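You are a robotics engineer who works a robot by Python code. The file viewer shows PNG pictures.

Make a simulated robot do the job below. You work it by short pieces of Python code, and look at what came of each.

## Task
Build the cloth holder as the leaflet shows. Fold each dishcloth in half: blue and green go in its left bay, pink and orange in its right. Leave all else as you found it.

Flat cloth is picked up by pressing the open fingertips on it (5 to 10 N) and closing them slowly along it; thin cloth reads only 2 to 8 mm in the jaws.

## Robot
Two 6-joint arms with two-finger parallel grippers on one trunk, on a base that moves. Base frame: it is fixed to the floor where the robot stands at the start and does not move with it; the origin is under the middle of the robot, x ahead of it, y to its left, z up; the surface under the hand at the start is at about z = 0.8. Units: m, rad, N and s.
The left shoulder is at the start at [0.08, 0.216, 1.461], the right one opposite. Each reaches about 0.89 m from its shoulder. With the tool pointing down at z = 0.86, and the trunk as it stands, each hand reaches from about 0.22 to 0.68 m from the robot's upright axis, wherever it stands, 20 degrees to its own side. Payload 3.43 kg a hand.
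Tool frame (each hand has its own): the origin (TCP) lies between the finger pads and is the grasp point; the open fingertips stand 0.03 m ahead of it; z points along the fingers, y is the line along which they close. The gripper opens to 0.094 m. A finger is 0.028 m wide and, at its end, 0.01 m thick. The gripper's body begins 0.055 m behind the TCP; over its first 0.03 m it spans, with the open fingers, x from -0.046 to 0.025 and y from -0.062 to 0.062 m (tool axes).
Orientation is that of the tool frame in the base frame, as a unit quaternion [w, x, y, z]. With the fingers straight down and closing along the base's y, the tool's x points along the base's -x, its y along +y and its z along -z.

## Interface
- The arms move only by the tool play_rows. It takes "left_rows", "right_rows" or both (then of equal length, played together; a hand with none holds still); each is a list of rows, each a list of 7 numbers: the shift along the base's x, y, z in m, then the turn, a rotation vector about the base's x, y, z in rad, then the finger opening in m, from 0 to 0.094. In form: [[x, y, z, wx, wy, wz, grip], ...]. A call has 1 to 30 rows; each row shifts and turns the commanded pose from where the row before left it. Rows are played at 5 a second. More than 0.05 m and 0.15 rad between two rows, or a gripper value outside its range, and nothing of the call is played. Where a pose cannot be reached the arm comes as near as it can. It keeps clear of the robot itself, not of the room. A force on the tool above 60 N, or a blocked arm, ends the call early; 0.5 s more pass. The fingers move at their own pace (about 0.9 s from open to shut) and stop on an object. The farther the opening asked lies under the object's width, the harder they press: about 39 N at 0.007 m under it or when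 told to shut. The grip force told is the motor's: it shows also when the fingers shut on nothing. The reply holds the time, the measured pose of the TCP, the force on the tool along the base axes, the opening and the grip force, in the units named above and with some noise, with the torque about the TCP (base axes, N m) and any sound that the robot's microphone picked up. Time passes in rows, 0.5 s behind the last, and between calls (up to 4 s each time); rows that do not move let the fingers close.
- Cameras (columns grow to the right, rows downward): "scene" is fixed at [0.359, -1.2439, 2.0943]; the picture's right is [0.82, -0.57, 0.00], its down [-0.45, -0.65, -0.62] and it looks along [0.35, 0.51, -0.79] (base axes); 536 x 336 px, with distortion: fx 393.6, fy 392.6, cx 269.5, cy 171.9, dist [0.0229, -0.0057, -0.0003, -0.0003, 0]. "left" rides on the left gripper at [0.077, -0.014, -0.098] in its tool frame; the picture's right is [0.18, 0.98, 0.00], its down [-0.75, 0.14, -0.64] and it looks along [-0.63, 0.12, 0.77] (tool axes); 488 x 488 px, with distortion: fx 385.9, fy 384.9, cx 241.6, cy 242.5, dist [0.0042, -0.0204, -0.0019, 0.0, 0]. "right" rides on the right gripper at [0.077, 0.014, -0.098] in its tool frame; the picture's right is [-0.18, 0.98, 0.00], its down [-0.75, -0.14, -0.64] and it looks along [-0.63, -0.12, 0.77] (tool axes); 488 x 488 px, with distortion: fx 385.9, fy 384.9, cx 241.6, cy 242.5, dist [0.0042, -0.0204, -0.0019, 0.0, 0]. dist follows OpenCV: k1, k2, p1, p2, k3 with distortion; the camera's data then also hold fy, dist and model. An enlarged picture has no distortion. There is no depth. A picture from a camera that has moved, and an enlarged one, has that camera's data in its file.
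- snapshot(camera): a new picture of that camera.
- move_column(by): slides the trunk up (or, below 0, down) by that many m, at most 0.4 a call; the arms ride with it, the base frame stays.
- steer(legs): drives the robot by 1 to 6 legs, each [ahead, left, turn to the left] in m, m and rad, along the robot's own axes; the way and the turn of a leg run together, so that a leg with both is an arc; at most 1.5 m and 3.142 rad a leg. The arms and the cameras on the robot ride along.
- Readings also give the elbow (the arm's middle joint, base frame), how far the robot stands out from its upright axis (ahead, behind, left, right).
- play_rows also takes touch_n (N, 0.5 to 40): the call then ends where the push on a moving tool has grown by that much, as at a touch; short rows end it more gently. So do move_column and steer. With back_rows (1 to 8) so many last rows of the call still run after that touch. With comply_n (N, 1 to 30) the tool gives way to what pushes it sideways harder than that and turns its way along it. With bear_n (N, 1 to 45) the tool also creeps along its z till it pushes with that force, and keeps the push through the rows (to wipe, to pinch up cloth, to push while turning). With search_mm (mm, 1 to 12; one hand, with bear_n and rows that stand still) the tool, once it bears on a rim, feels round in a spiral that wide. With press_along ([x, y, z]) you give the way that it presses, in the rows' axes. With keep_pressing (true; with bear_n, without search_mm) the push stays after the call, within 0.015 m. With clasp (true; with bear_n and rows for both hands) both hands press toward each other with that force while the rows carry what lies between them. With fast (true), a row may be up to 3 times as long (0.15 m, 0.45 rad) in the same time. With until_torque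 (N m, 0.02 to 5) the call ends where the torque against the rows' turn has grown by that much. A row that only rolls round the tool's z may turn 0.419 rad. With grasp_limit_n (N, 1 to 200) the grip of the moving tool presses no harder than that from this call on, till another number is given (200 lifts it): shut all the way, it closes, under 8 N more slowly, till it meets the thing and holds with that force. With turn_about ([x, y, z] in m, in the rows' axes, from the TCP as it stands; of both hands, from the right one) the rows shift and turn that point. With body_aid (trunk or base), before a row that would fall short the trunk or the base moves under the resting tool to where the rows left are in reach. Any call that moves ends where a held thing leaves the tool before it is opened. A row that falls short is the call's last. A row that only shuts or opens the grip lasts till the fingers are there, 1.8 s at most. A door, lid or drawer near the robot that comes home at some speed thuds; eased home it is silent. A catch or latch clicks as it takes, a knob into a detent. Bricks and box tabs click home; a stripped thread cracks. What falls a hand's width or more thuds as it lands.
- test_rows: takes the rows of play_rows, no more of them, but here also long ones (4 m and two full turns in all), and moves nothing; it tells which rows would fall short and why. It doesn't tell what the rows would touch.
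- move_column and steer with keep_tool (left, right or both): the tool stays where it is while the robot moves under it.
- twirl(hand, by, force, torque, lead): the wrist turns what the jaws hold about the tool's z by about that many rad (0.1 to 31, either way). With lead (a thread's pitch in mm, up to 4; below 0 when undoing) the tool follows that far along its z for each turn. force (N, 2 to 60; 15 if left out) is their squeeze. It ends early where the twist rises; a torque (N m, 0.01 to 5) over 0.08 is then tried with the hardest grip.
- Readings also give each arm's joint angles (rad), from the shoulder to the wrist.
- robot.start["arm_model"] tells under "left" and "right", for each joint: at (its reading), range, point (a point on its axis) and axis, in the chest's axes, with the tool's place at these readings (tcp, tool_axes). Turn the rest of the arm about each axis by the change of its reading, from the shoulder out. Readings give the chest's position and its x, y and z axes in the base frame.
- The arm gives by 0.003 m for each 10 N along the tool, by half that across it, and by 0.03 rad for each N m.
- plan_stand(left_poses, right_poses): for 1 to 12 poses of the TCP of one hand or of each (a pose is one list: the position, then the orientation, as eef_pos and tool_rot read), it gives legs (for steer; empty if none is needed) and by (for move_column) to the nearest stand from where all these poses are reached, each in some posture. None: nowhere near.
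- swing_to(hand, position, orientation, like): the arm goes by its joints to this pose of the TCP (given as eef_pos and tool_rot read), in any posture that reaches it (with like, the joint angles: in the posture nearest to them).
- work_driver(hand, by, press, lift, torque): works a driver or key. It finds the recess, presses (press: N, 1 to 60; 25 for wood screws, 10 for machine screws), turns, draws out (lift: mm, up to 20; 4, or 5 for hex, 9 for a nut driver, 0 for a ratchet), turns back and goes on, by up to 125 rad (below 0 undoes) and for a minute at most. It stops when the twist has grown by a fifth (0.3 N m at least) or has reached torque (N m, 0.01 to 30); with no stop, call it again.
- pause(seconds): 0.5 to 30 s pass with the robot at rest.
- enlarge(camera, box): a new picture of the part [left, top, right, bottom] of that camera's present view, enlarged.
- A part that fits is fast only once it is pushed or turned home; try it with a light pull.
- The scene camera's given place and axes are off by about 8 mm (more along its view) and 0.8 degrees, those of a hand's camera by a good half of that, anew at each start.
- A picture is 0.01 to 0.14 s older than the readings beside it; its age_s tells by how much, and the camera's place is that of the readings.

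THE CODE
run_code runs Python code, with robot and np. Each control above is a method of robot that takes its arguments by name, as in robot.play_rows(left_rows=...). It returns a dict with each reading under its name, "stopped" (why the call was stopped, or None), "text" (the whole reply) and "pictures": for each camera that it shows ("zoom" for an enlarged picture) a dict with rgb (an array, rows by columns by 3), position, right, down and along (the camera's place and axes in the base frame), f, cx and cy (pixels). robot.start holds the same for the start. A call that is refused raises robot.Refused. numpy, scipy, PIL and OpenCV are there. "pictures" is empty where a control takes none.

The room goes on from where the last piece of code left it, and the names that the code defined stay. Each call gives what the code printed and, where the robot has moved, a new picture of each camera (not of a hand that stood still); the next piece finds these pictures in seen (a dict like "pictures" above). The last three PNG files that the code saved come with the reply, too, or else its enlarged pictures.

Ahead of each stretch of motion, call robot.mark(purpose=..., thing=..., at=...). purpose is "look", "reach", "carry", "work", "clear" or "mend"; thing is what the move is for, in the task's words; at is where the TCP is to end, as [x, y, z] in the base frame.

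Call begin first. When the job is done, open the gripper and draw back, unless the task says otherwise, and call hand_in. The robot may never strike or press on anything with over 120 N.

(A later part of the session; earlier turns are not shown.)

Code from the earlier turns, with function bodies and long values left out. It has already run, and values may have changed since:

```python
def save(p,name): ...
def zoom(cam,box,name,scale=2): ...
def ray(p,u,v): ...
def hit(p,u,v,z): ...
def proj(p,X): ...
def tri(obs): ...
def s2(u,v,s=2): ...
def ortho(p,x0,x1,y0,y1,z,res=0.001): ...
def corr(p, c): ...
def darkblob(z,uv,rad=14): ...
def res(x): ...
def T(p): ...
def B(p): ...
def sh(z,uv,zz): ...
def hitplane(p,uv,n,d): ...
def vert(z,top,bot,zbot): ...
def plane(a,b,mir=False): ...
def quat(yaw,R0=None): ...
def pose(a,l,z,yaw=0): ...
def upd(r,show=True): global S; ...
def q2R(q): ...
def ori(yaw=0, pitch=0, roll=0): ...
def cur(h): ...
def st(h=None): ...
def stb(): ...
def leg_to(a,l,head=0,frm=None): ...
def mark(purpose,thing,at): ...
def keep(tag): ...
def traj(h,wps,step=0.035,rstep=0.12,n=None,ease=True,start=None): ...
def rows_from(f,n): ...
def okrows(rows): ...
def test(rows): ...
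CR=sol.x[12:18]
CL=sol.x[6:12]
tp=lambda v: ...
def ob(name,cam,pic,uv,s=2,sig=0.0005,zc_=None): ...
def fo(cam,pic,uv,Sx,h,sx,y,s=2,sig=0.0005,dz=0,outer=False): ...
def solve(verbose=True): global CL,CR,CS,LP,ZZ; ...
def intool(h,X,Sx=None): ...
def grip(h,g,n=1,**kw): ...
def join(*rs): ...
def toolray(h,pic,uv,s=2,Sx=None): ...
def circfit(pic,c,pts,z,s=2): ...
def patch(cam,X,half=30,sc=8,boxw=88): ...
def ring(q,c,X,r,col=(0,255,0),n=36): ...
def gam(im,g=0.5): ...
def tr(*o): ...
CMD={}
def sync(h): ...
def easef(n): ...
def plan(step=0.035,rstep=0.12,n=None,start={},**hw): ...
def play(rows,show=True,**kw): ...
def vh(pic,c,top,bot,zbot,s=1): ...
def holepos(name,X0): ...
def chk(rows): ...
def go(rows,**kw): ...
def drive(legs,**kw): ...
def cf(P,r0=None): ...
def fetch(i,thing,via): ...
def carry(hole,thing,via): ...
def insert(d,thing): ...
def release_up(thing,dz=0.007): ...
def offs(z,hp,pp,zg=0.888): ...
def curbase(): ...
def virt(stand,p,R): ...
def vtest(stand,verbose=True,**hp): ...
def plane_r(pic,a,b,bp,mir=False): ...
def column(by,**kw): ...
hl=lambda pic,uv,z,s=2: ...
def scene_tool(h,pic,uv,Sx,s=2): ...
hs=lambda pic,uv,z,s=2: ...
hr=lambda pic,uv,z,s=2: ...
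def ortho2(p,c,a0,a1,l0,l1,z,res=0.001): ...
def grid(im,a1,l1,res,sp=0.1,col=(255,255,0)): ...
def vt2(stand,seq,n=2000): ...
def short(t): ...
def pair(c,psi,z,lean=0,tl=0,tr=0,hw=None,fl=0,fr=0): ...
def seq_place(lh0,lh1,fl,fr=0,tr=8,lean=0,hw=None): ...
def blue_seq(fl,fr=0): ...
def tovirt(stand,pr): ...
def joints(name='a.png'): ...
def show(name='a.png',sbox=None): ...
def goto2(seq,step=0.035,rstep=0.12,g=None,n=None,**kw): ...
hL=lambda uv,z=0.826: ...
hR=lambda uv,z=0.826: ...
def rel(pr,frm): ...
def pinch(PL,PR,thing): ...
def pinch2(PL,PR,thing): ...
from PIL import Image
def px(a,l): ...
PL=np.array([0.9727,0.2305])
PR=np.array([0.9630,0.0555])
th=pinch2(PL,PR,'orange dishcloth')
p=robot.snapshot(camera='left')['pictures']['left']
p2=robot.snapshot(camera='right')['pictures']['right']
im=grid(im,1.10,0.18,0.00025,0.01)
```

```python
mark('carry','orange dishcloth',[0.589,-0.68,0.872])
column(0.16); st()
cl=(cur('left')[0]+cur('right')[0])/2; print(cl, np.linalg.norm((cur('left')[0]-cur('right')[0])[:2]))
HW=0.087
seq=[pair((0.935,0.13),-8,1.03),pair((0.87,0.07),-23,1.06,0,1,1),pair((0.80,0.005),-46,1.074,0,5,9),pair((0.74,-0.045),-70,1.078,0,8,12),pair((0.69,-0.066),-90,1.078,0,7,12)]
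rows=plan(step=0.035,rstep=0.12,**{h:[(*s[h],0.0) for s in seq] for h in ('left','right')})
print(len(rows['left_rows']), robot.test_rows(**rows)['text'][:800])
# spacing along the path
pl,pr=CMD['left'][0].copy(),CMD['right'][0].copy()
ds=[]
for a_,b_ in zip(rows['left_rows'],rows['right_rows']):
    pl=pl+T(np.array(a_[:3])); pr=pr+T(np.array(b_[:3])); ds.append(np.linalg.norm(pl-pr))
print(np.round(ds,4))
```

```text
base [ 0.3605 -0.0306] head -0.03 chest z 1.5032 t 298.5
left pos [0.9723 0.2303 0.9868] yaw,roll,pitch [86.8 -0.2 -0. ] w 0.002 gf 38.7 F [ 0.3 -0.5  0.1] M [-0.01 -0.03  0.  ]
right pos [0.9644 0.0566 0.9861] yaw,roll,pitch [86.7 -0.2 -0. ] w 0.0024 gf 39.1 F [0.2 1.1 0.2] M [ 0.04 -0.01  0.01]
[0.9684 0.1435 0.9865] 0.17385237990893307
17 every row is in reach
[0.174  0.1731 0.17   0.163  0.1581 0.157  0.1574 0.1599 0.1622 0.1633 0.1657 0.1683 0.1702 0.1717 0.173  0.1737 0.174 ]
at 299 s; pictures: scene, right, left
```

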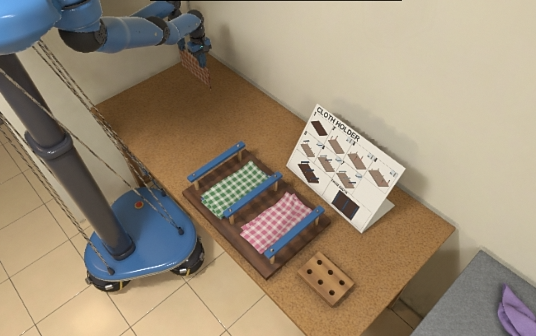

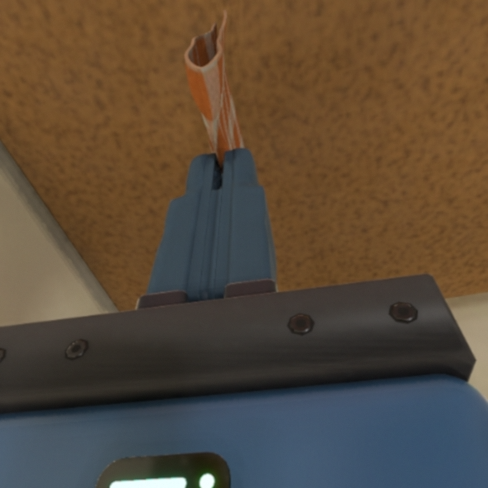

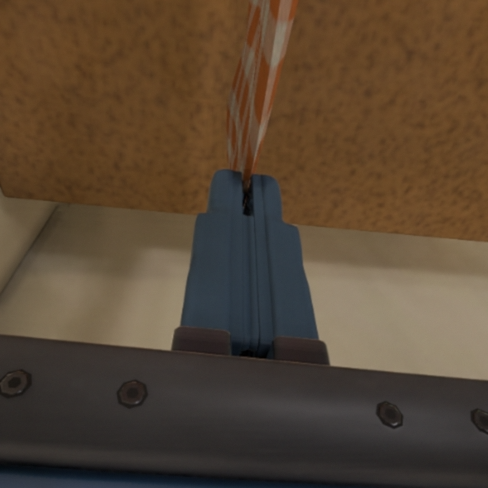

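```python
from scipy.interpolate import PchipInterpolator
def pairrows(keys,n,g=0.0):
    K=np.array(keys,float)
    w=np.array([1,1,0.003,1,0.003,0.003,0.003])
    d=np.r_[0,np.cumsum(np.linalg.norm(np.diff(K,axis=0)*w,axis=1))]; f=PchipInterpolator(d/d[-1],K)
    v=np.minimum(1,np.minimum(np.arange(1,n+1),np.arange(n,0,-1))/3.0); u=np.cumsum(v)/v.sum()
    out={'left_rows':[],'right_rows':[]}; prev={h:CMD[h] for h in ('left','right')}
    for t in u:
        k=f(min(t,1.0)); s=pair(k[:2],k[2],k[3],k[4],k[5],k[6])
        for h in ('left','right'):
            P=np.array(s[h][0]); R=s[h][1]
            out[h+'_rows'].append([*map(float,B(P-prev[h][0])),*map(float,(R*prev[h][1].inv()).as_rotvec()),g]); prev[h]=(P,R)
    return out
keys=[(cl[0],cl[1],-2.8,cl[2],0,0,0),(0.935,0.13,-8,1.03,0,0,0),(0.87,0.07,-23,1.06,0,1,1),(0.80,0.005,-46,1.074,0,5,9),(0.74,-0.045,-70,1.078,0,8,12),(0.69,-0.066,-90,1.079,0,7,12)]
rows=pairrows(keys,18)
print(okrows(rows['left_rows']),okrows(rows['right_rows']))
t=robot.test_rows(**rows)['text']; print(t[:600])
if okrows(rows['left_rows']) and okrows(rows['right_rows']) and t.startswith('every'):
    play(rows); st()
    z=zoom('scene',[120,60,240,170],'z.png',2)
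```

```text
True True
every row is in reach
left pos [ 0.775  -0.0665  1.0813] yaw,roll,pitch [-0.2  0.2  6.7] w 0.0021 gf 38.6 F [-0.1  0.3  0.2] M [-0.01  0.01  0.05]
right pos [ 0.6015 -0.0665  1.0805] yaw,roll,pitch [ 0.2 -0.1 12.3] w 0.0024 gf 39.0 F [0.7 0.1 0.5] M [-0.01  0.    0.06]
at 304 s; pictures: scene, right, left, z.png
```

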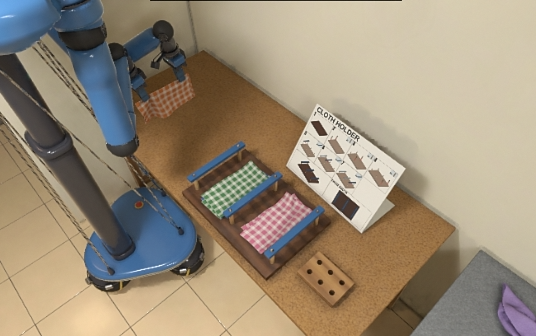

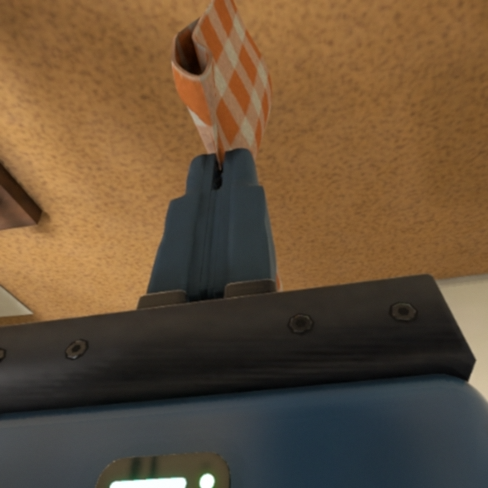

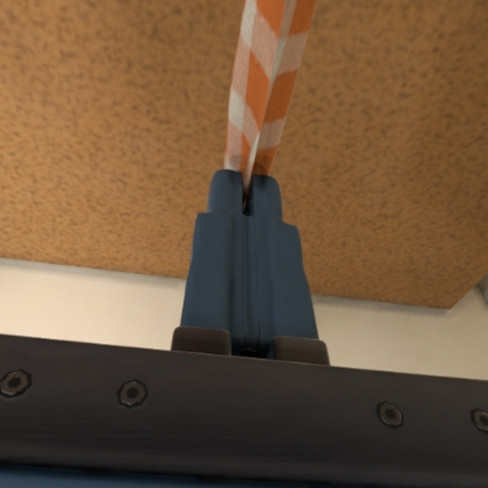

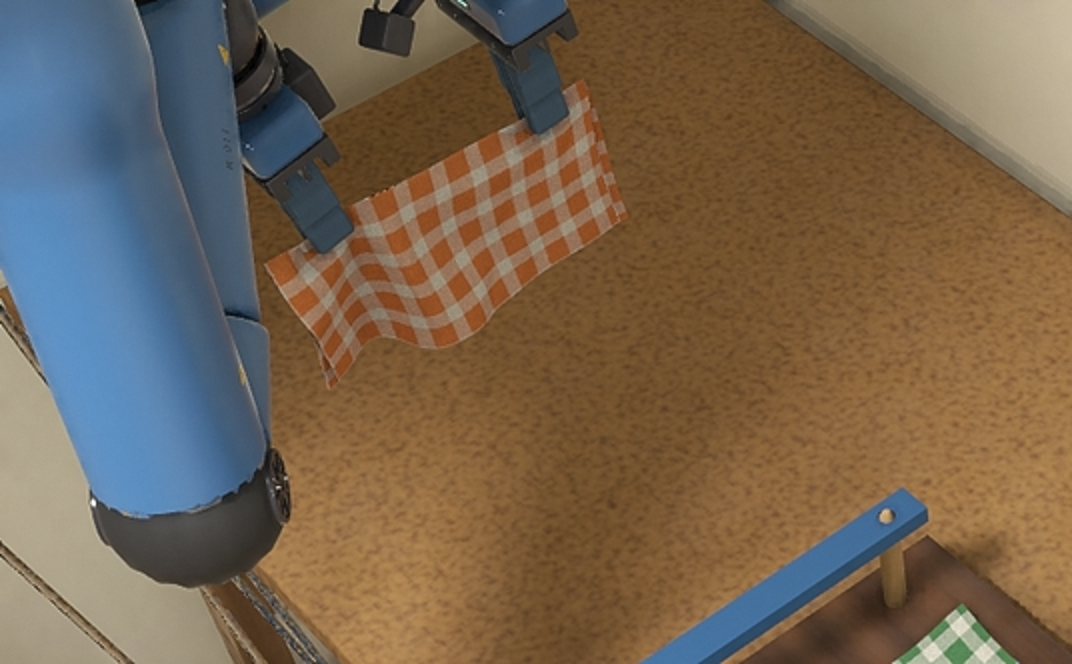

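```python
path=[(-0.765,1.03),(-0.803,0.992),(-0.80,0.980),(-0.775,0.960),(-0.735,0.922),(-0.688,0.876),(-0.679,0.871)]
for stand in [(0.346,-0.58,0,1.503),(0.346,-0.60,0,1.503),(0.346,-0.62,0,1.503)]:
    print(stand, short(vt2(stand,[pair((0.68,l),-90,z) for l,z in path]+[pair((0.68,-0.668),-90,0.873),pair((0.68,-0.668),-90,0.972)])))
```

```text
(0.346, -0.58, 0, 1.503) every row is in reach
(0.346, -0.6, 0, 1.503) every row is in reach
(0.346, -0.62, 0, 1.503) every row is in reach
at 305 s; pictures: scene
```

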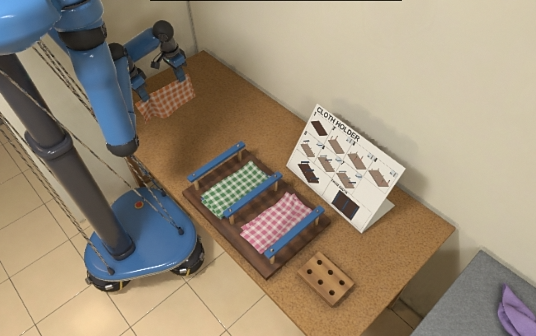

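```python
mark('carry','orange dishcloth',[0.593,-0.679,0.871])
drive([leg_to(0.346,-0.585,0)]); st()
cl=(cur('left')[0]+cur('right')[0])/2
keys=[(cl[0],cl[1],-90,cl[2],0,7,12),(0.678,-0.69,-90,1.076,0,4,7),(0.68,-0.75,-90,1.055,0,1,2),(0.68,-0.785,-90,1.02,0,0,0),(0.68,-0.797,-90,1.0,0,0,0)]
rows=pairrows(keys,11)
t=robot.test_rows(**rows)['text']; print(t[:600],okrows(rows['left_rows']),okrows(rows['right_rows']))
if okrows(rows['left_rows']) and okrows(rows['right_rows']) and t.startswith('every'):
    play(rows); st()
    z=zoom('scene',[230,150,350,270],'z.png',2)
```

```text
base [ 0.3389 -0.5874] head -0.14 chest z 1.5041 t 308.4
left pos [ 0.7608 -0.6247  1.0798] yaw,roll,pitch [-0.2  0.3  6.7] w 0.0021 gf 39.4 F [-0.5 -1.1 -0.7] M [ 0.06 -0.04  0.04]
right pos [ 0.5867 -0.6254  1.0804] yaw,roll,pitch [ 0.1 -0.1 12.2] w 0.0024 gf 39.1 F [ 0.8 -0.  -0.7] M [0.02 0.04 0.06]
every row is in reach True True
left pos [ 0.7661 -0.7938  1.0011] yaw,roll,pitch [-0.1 -0.2  0.6] w 0.0021 gf 39.3 F [-0.5  0.8 -0.3] M [0.03 0.02 0.06]
right pos [ 0.5924 -0.7944  0.9991] yaw,roll,pitch [ 0.2  0.  -0. ] w 0.0024 gf 39.2 F [ 0.9 -0.1 -0.7] M [ 0.02 -0.02  0.01]
at 311 s; pictures: scene, right, left, z.png
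```

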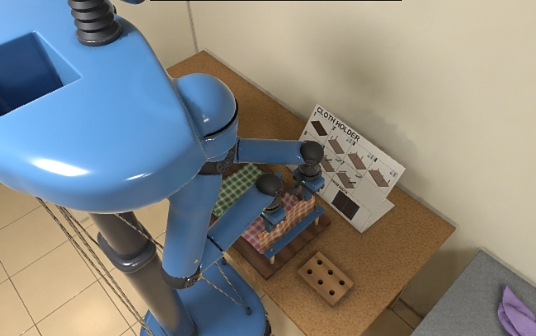

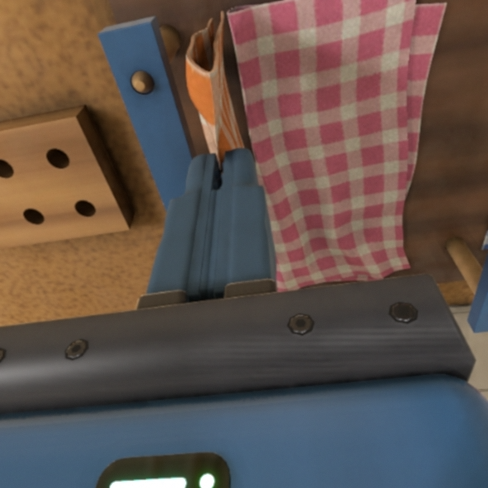

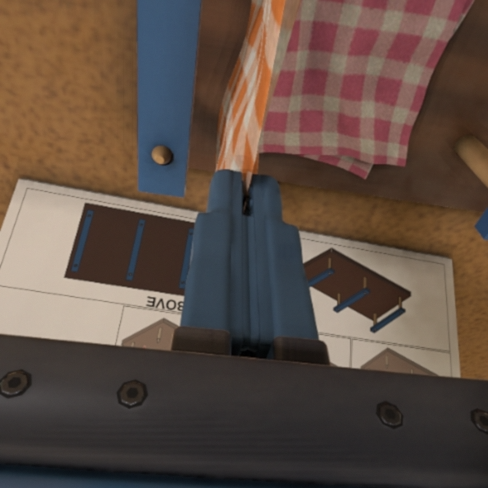

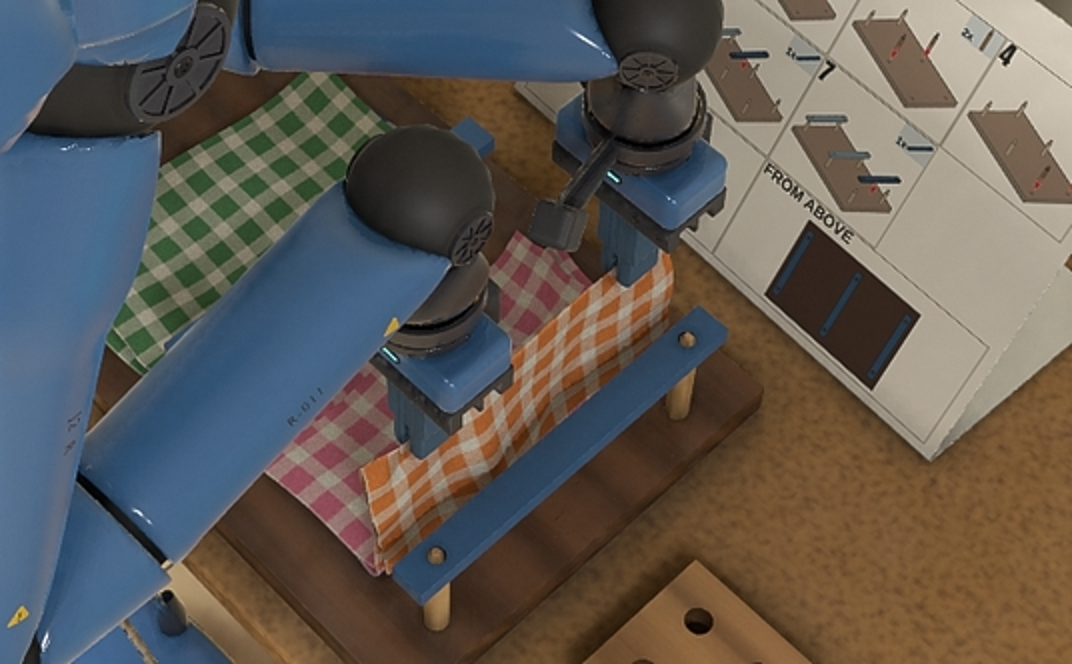

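```python
keys=[(0.68,-0.797,-90,1.0,0,0,0)]+[(0.68,l,-90,z,0,0,0) for l,z in [(-0.796,0.981),(-0.772,0.960),(-0.733,0.922),(-0.686,0.877),(-0.677,0.872)]]
rows=pairrows(keys,13)
go(rows); st()
z=zoom('scene',[230,150,350,270],'z.png',2)
```

```text
left pos [ 0.7656 -0.6745  0.8724] yaw,roll,pitch [-0.1 -0.   0.2] w 0.0021 gf 39.2 F [-0.5 -0.5 -0.5] M [-0.02  0.    0.06]
right pos [ 0.5937 -0.6742  0.8711] yaw,roll,pitch [ 0.  0. -0.] w 0.0024 gf 39.3 F [ 0.2  0.5 -0.1] M [-0.04 -0.03  0.04]
at 316 s; pictures: scene, right, left, z.png
```

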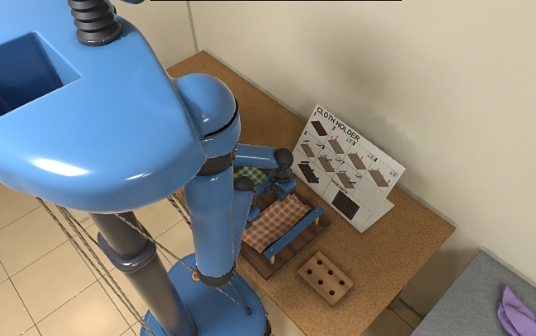

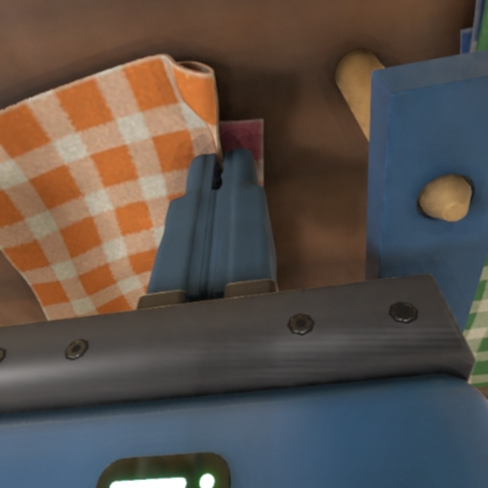

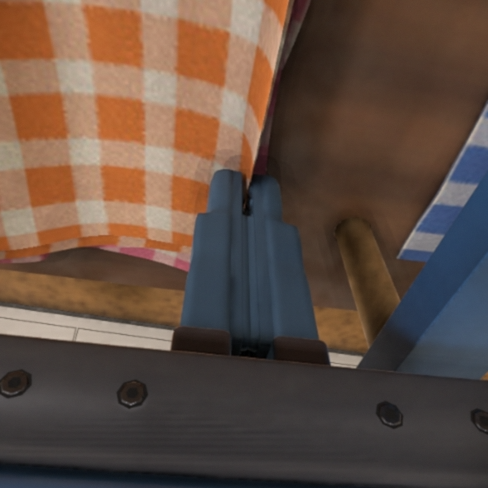

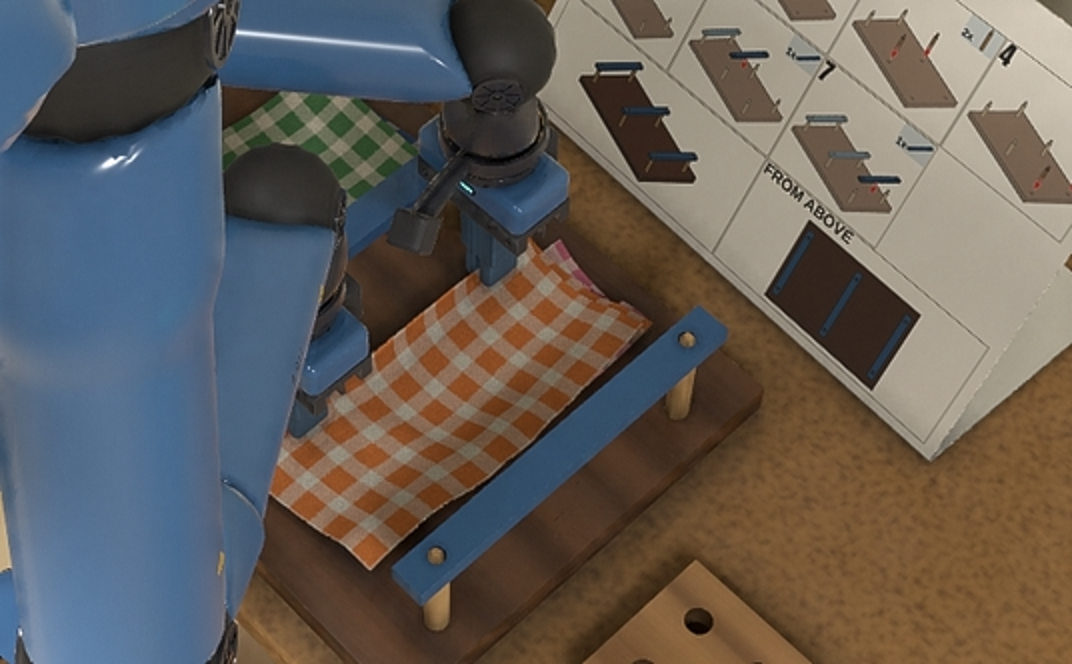

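```python
mark('clear','orange dishcloth',[0.593,-0.672,0.975])
play({'left_rows':[[0,0,0,0,0,0,0.018]],'right_rows':[[0,0,0,0,0,0,0.018]]})
keys=[(0.68,-0.677,-90,0.872,0,0,0),(0.68,-0.6685,-90,0.8735,0,0,0),(0.68,-0.6675,-90,0.89,0,0,0),(0.68,-0.672,-90,0.93,0,0,0),(0.68,-0.685,-90,0.975,0,0,0)]
rows={h+'_rows':[] for h in ('left','right')}
pts=[(-0.677,0.872),(-0.672,0.872),(-0.668,0.873),(-0.6675,0.882),(-0.668,0.90),(-0.672,0.927),(-0.68,0.955),(-0.686,0.975)]
for (l0,z0),(l1,z1) in zip(pts,pts[1:]):
    for h in rows: rows[h].append([*map(float,B(np.array([0,l1-l0,z1-z0]))),0,0,0,0.018])
go(rows); st()
z=zoom('scene',[230,150,350,270],'z.png',2)
p=robot.snapshot(camera='left')['pictures']['left']
Image.fromarray(p['rgb']).resize((976,976),Image.LANCZOS).save('l.png')
p2=robot.snapshot(camera='right')['pictures']['right']
Image.fromarray(p2['rgb']).resize((976,976),Image.LANCZOS).save('r.png')
```

```text
left pos [ 0.766  -0.6841  0.9763] yaw,roll,pitch [-0.1 -0.   0.2] w 0.0183 gf 0.0 F [0.4 0.  0.4] M [-0.   -0.01 -0.02]
right pos [ 0.5927 -0.6859  0.9753] yaw,roll,pitch [0.  0.1 0. ] w 0.0181 gf 0.0 F [ 0.1  0.4 -0.4] M [ 0.05  0.03 -0.01]
at 318 s; pictures: scene, right, left, z.png, l.png, r.png
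```

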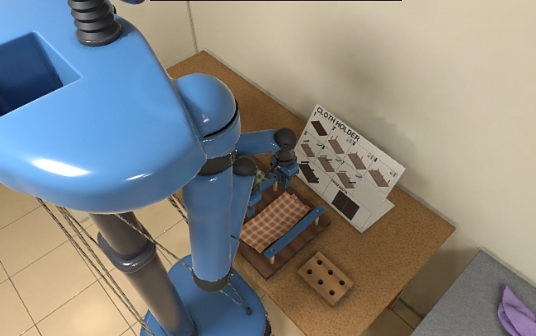

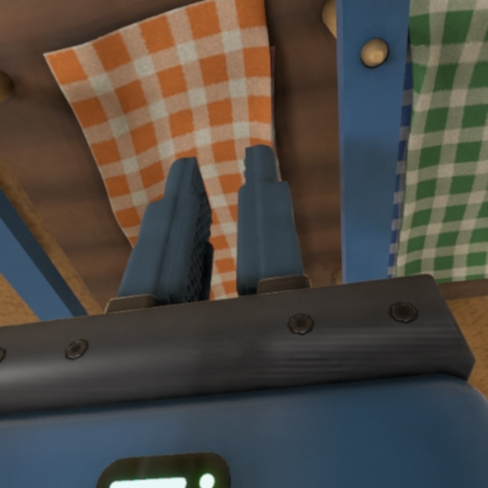

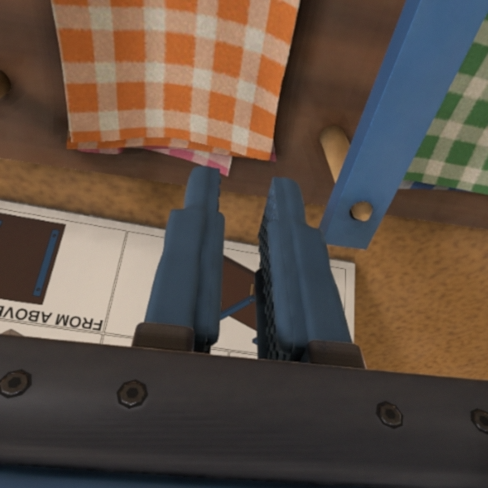

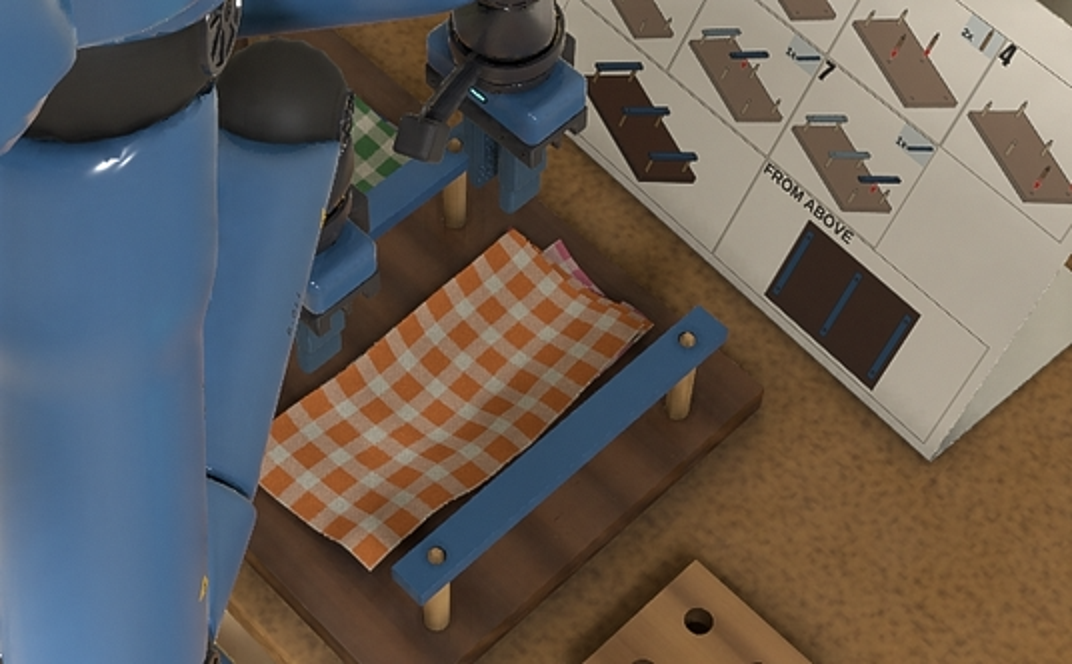

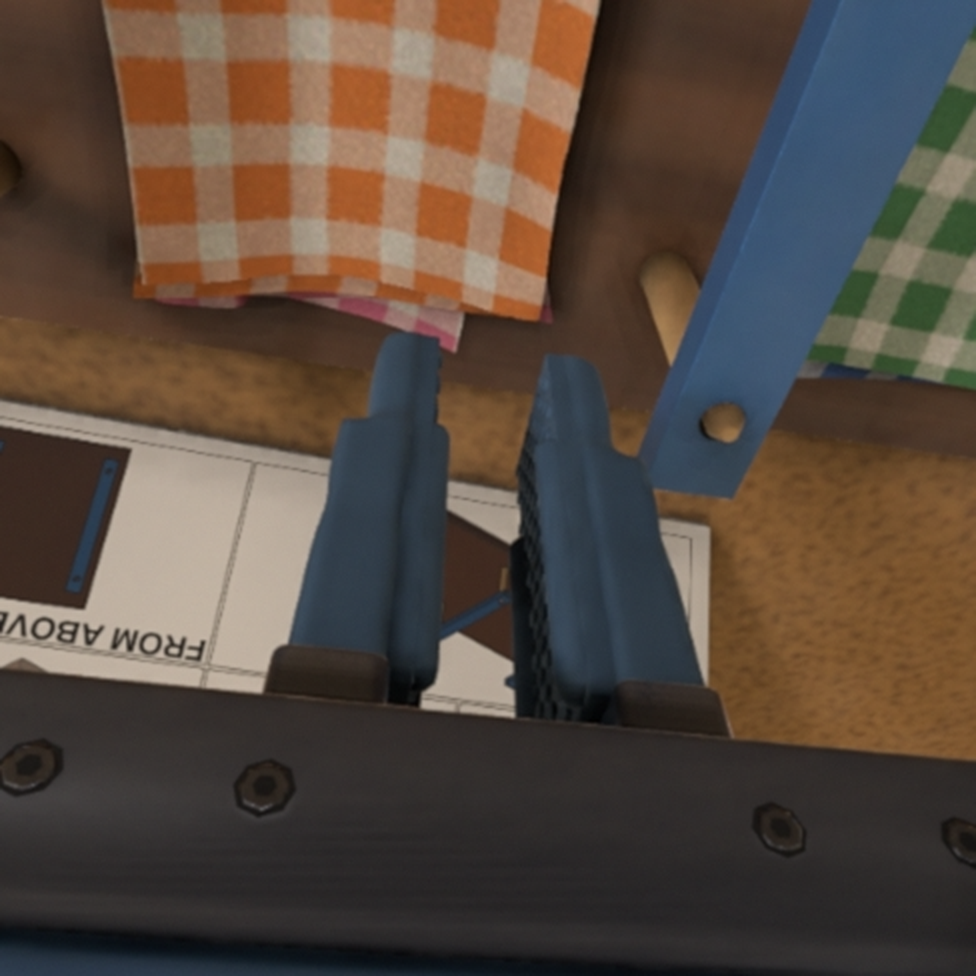

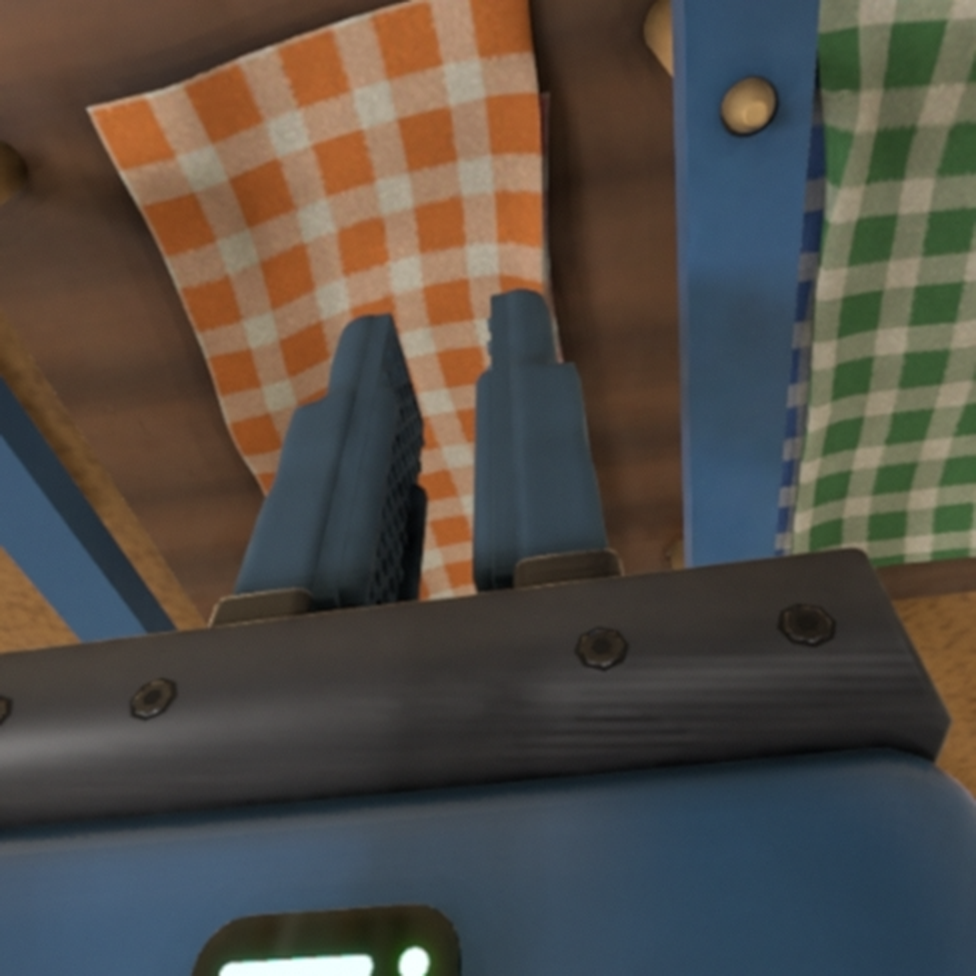

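```python
z=zoom('scene',[280,95,415,240],'z.png',2)
z=zoom('scene',[285,135,345,195],'z2.png',2)
z=zoom('scene',[325,150,400,230],'z3.png',2)
```

```text
at 318 s; pictures: z.png, z2.png, z3.png
```

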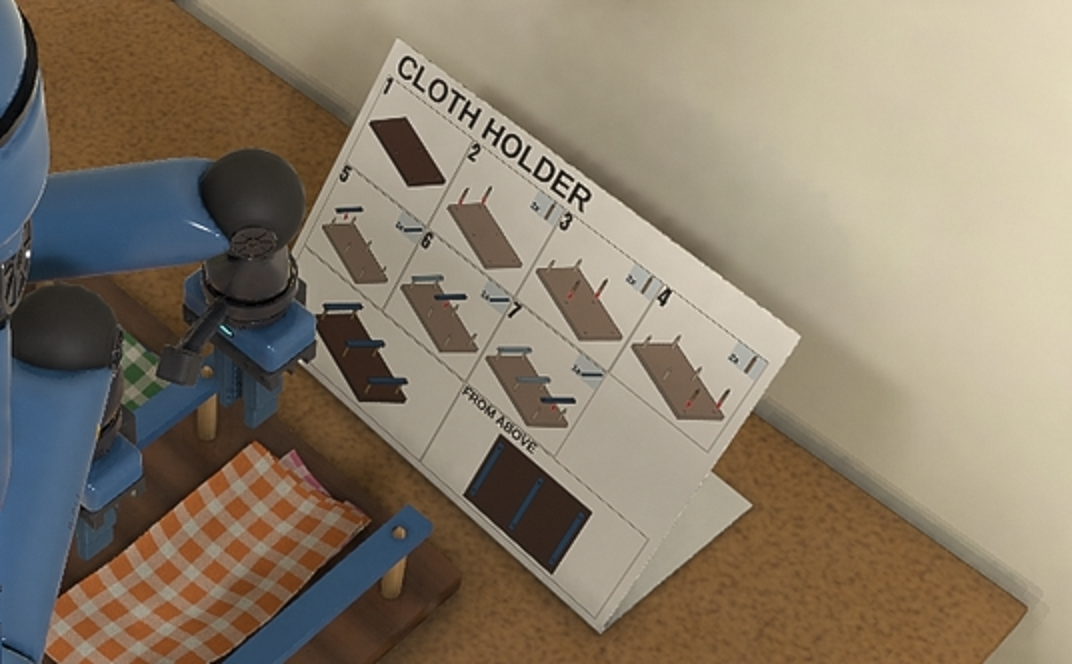

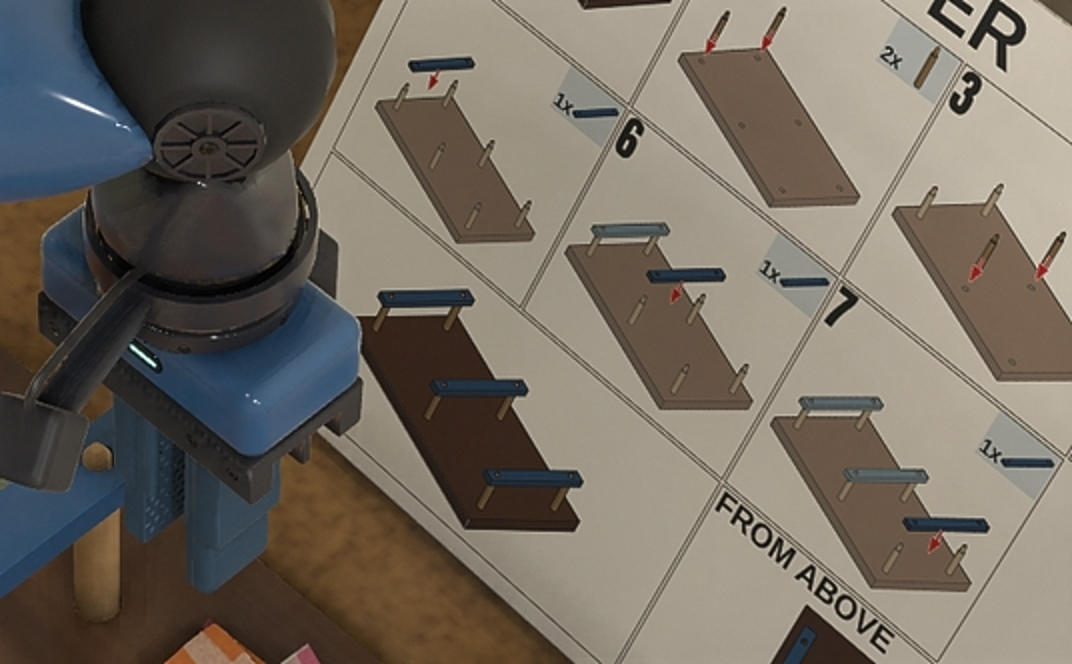

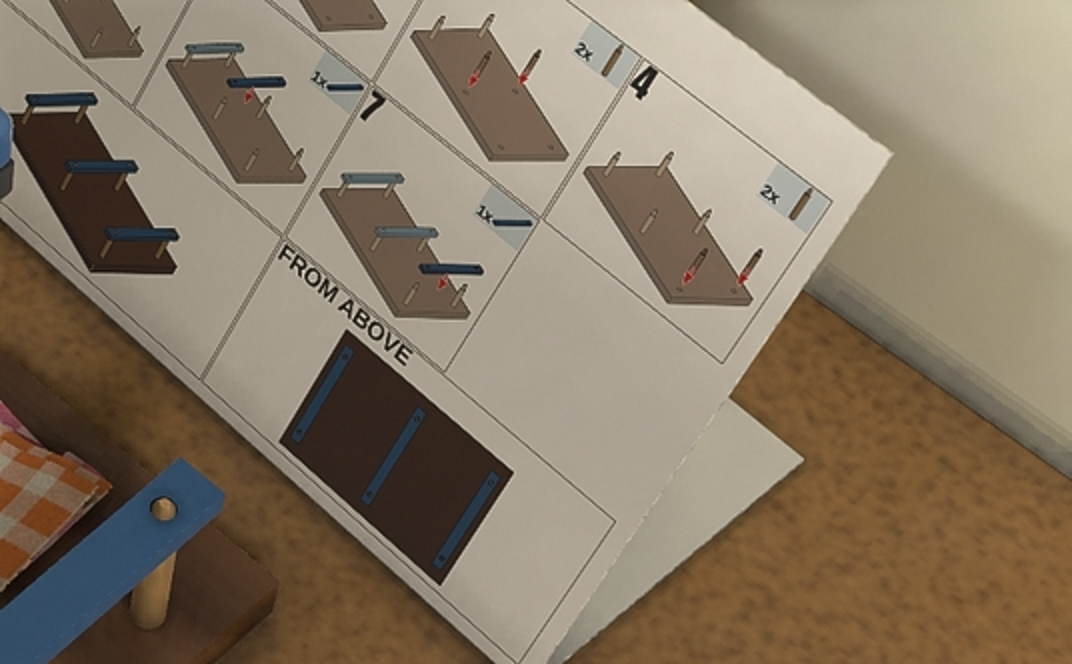

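```python
mark('clear','cloth holder',[0.36,-0.53,1.06])
rows=plan(step=0.035,left=[([0.75,-0.60,1.06],ori(0),0.094)],right=[([0.593,-0.72,1.06],ori(0),0.094)])
go(rows); st()
drive([leg_to(0.10,-0.42,0)]); st()
z=zoom('scene',[175,135,345,285],'z.png',2)
joints('j.png')
```

```text
Traceback (most recent call last):
  File "code137", line 3, in <module>
    go(rows); st()
    ~~^^^^^^
  File "code43", line 5, in go
    chk(rows); return play(rows,**kw)
    ~~~^^^^^^
  File "code43", line 3, in chk
    if 'every row is in reach' not in t: raise RuntimeError(t)
                                         ^^^^^^^^^^^^^^^^^^^^^
RuntimeError: left hand would fall short: row 5 (row 5: joint 5 at its end (1 is at the shoulder); short by 0.012 m and 0.0 rad; no clear posture reaches the last pose from here; it does with the base 0.0 m ahead and 0.1 to the left; it does with the tool turned by [-0.262, -0.035, 0.0] rad about the base axes; with body_aid the robot looks for a place from which the rows are in reach)
right hand would fall short: row 5 (row 5: joint 5 at its end (1 is at the shoulder); short by 0.004 m and 0.0 rad; no clear posture reaches the last pose from here; it does with the base 0.0 m ahead and 0.1 to the left; it does with the tool turned by [0.262, 0.035, 0.0] rad about the base axes; with body_aid the robot looks for a place from which the rows are in reach)
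at 318 s; pictures: scene
```

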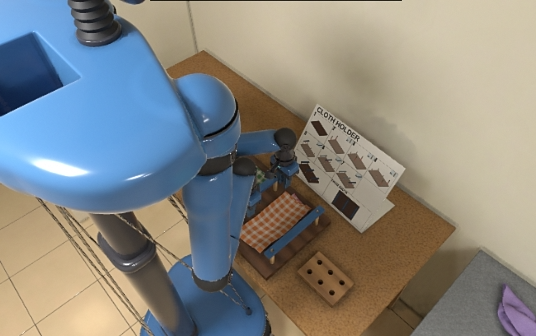

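```python
rows=plan(step=0.02,n=5,left=[([0.765,-0.64,1.02],ori(0,3),0.094)],right=[([0.595,-0.70,1.02],ori(0,3),0.094)])
go(rows); st()
drive([leg_to(0.10,-0.42,0)]); st()
z=zoom('scene',[175,135,345,285],'z.png',2)
joints('j.png')
```

```text
left pos [ 0.7641 -0.6372  1.0194] yaw,roll,pitch [-0.1 -0.2  2.9] w 0.0939 gf 0.0 F [-0.3  0.2 -0.8] M [-0.01  0.01  0.01]
right pos [ 0.5946 -0.6966  1.02  ] yaw,roll,pitch [ 0.2 -0.1  3. ] w 0.0941 gf 0.0 F [ 0.7 -0.2  0.4] M [-0.01 -0.03  0.02]
base [ 0.1006 -0.4224] head -0.03 chest z 1.5042 t 321.6
left pos [ 0.519  -0.4704  1.0221] yaw,roll,pitch [ 0.1 -0.2  3.7] w 0.0939 gf 0.0 F [-0.6 -0.1  0. ] M [ 0.01 -0.01  0.02]
right pos [ 0.3499 -0.5297  1.0211] yaw,roll,pitch [ 0.2 -0.2  3. ] w 0.0941 gf 0.0 F [ 0.1  0.1 -0.2] M [-0.   -0.02 -0.01]
at 322 s; pictures: scene, right, left, z.png, j.png
```

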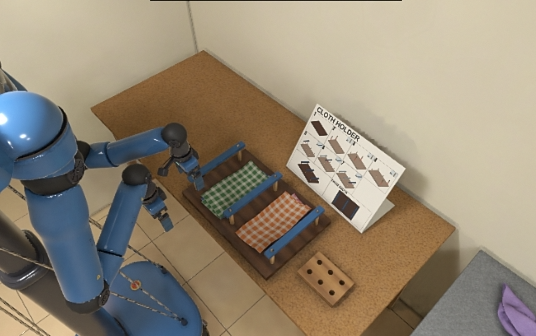

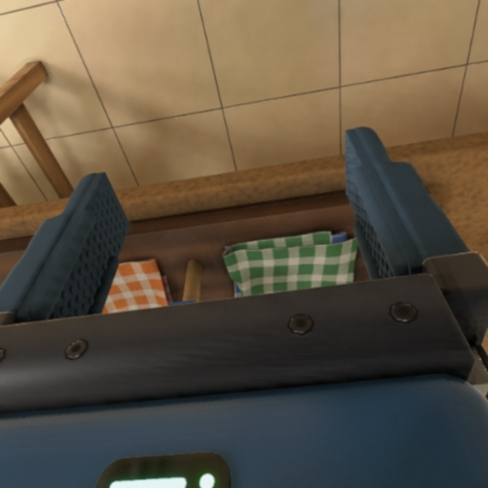

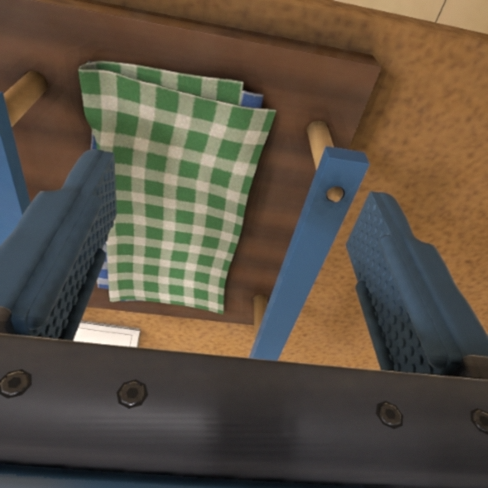

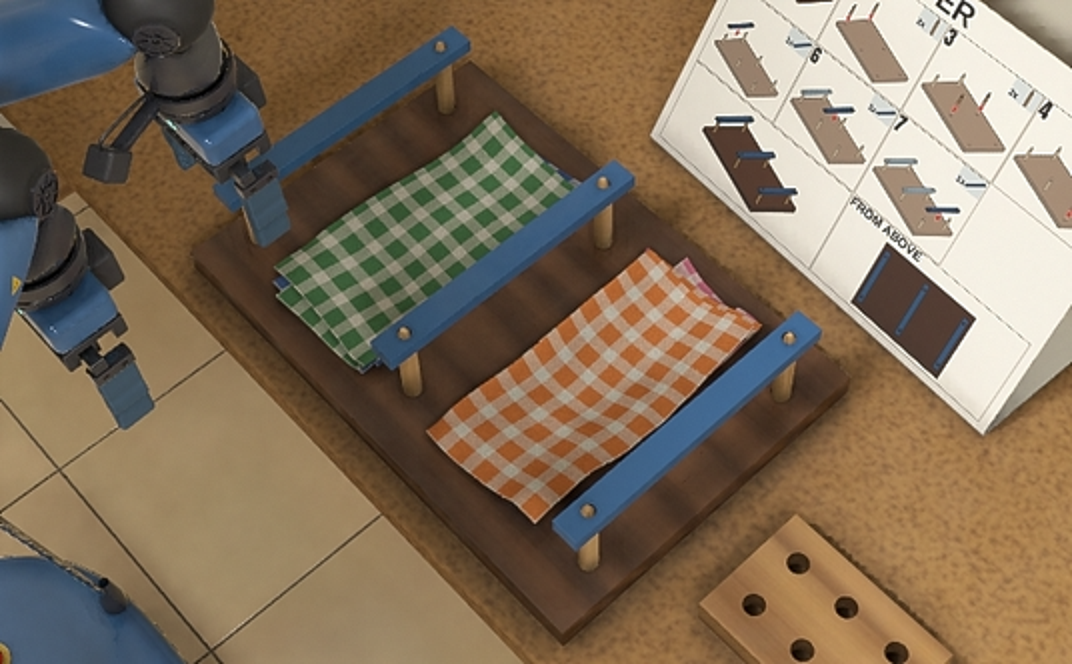

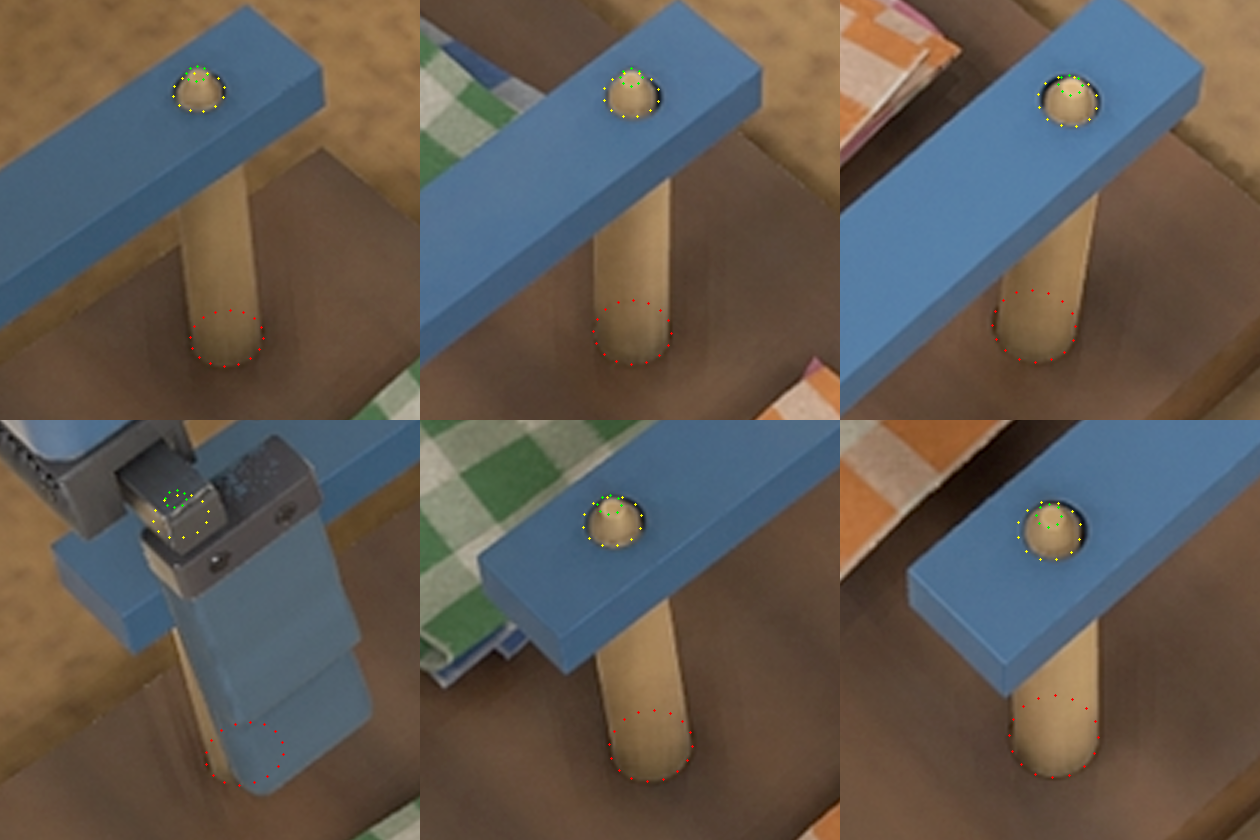

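```python
s0=robot.start['pictures']['scene']['rgb']; s1=robot.snapshot(camera='scene')['pictures']['scene']['rgb']
Image.fromarray(np.vstack([s0,s1])).resize((1072,1344),Image.BICUBIC).save('cmp.png')
z=zoom('left',[50,40,300,330],'z.png',1.6)
p=robot.snapshot(camera='left')['pictures']['left']
im=ortho2(p,CL,0.50,0.86,-0.66,-0.36,0.831,0.0004); im=grid(im,0.86,-0.36,0.0004,0.02)
(im if isinstance(im,Image.Image) else Image.fromarray(im)).save('o.png')
```

```text
at 322 s; pictures: cmp.png, z.png, o.png
```

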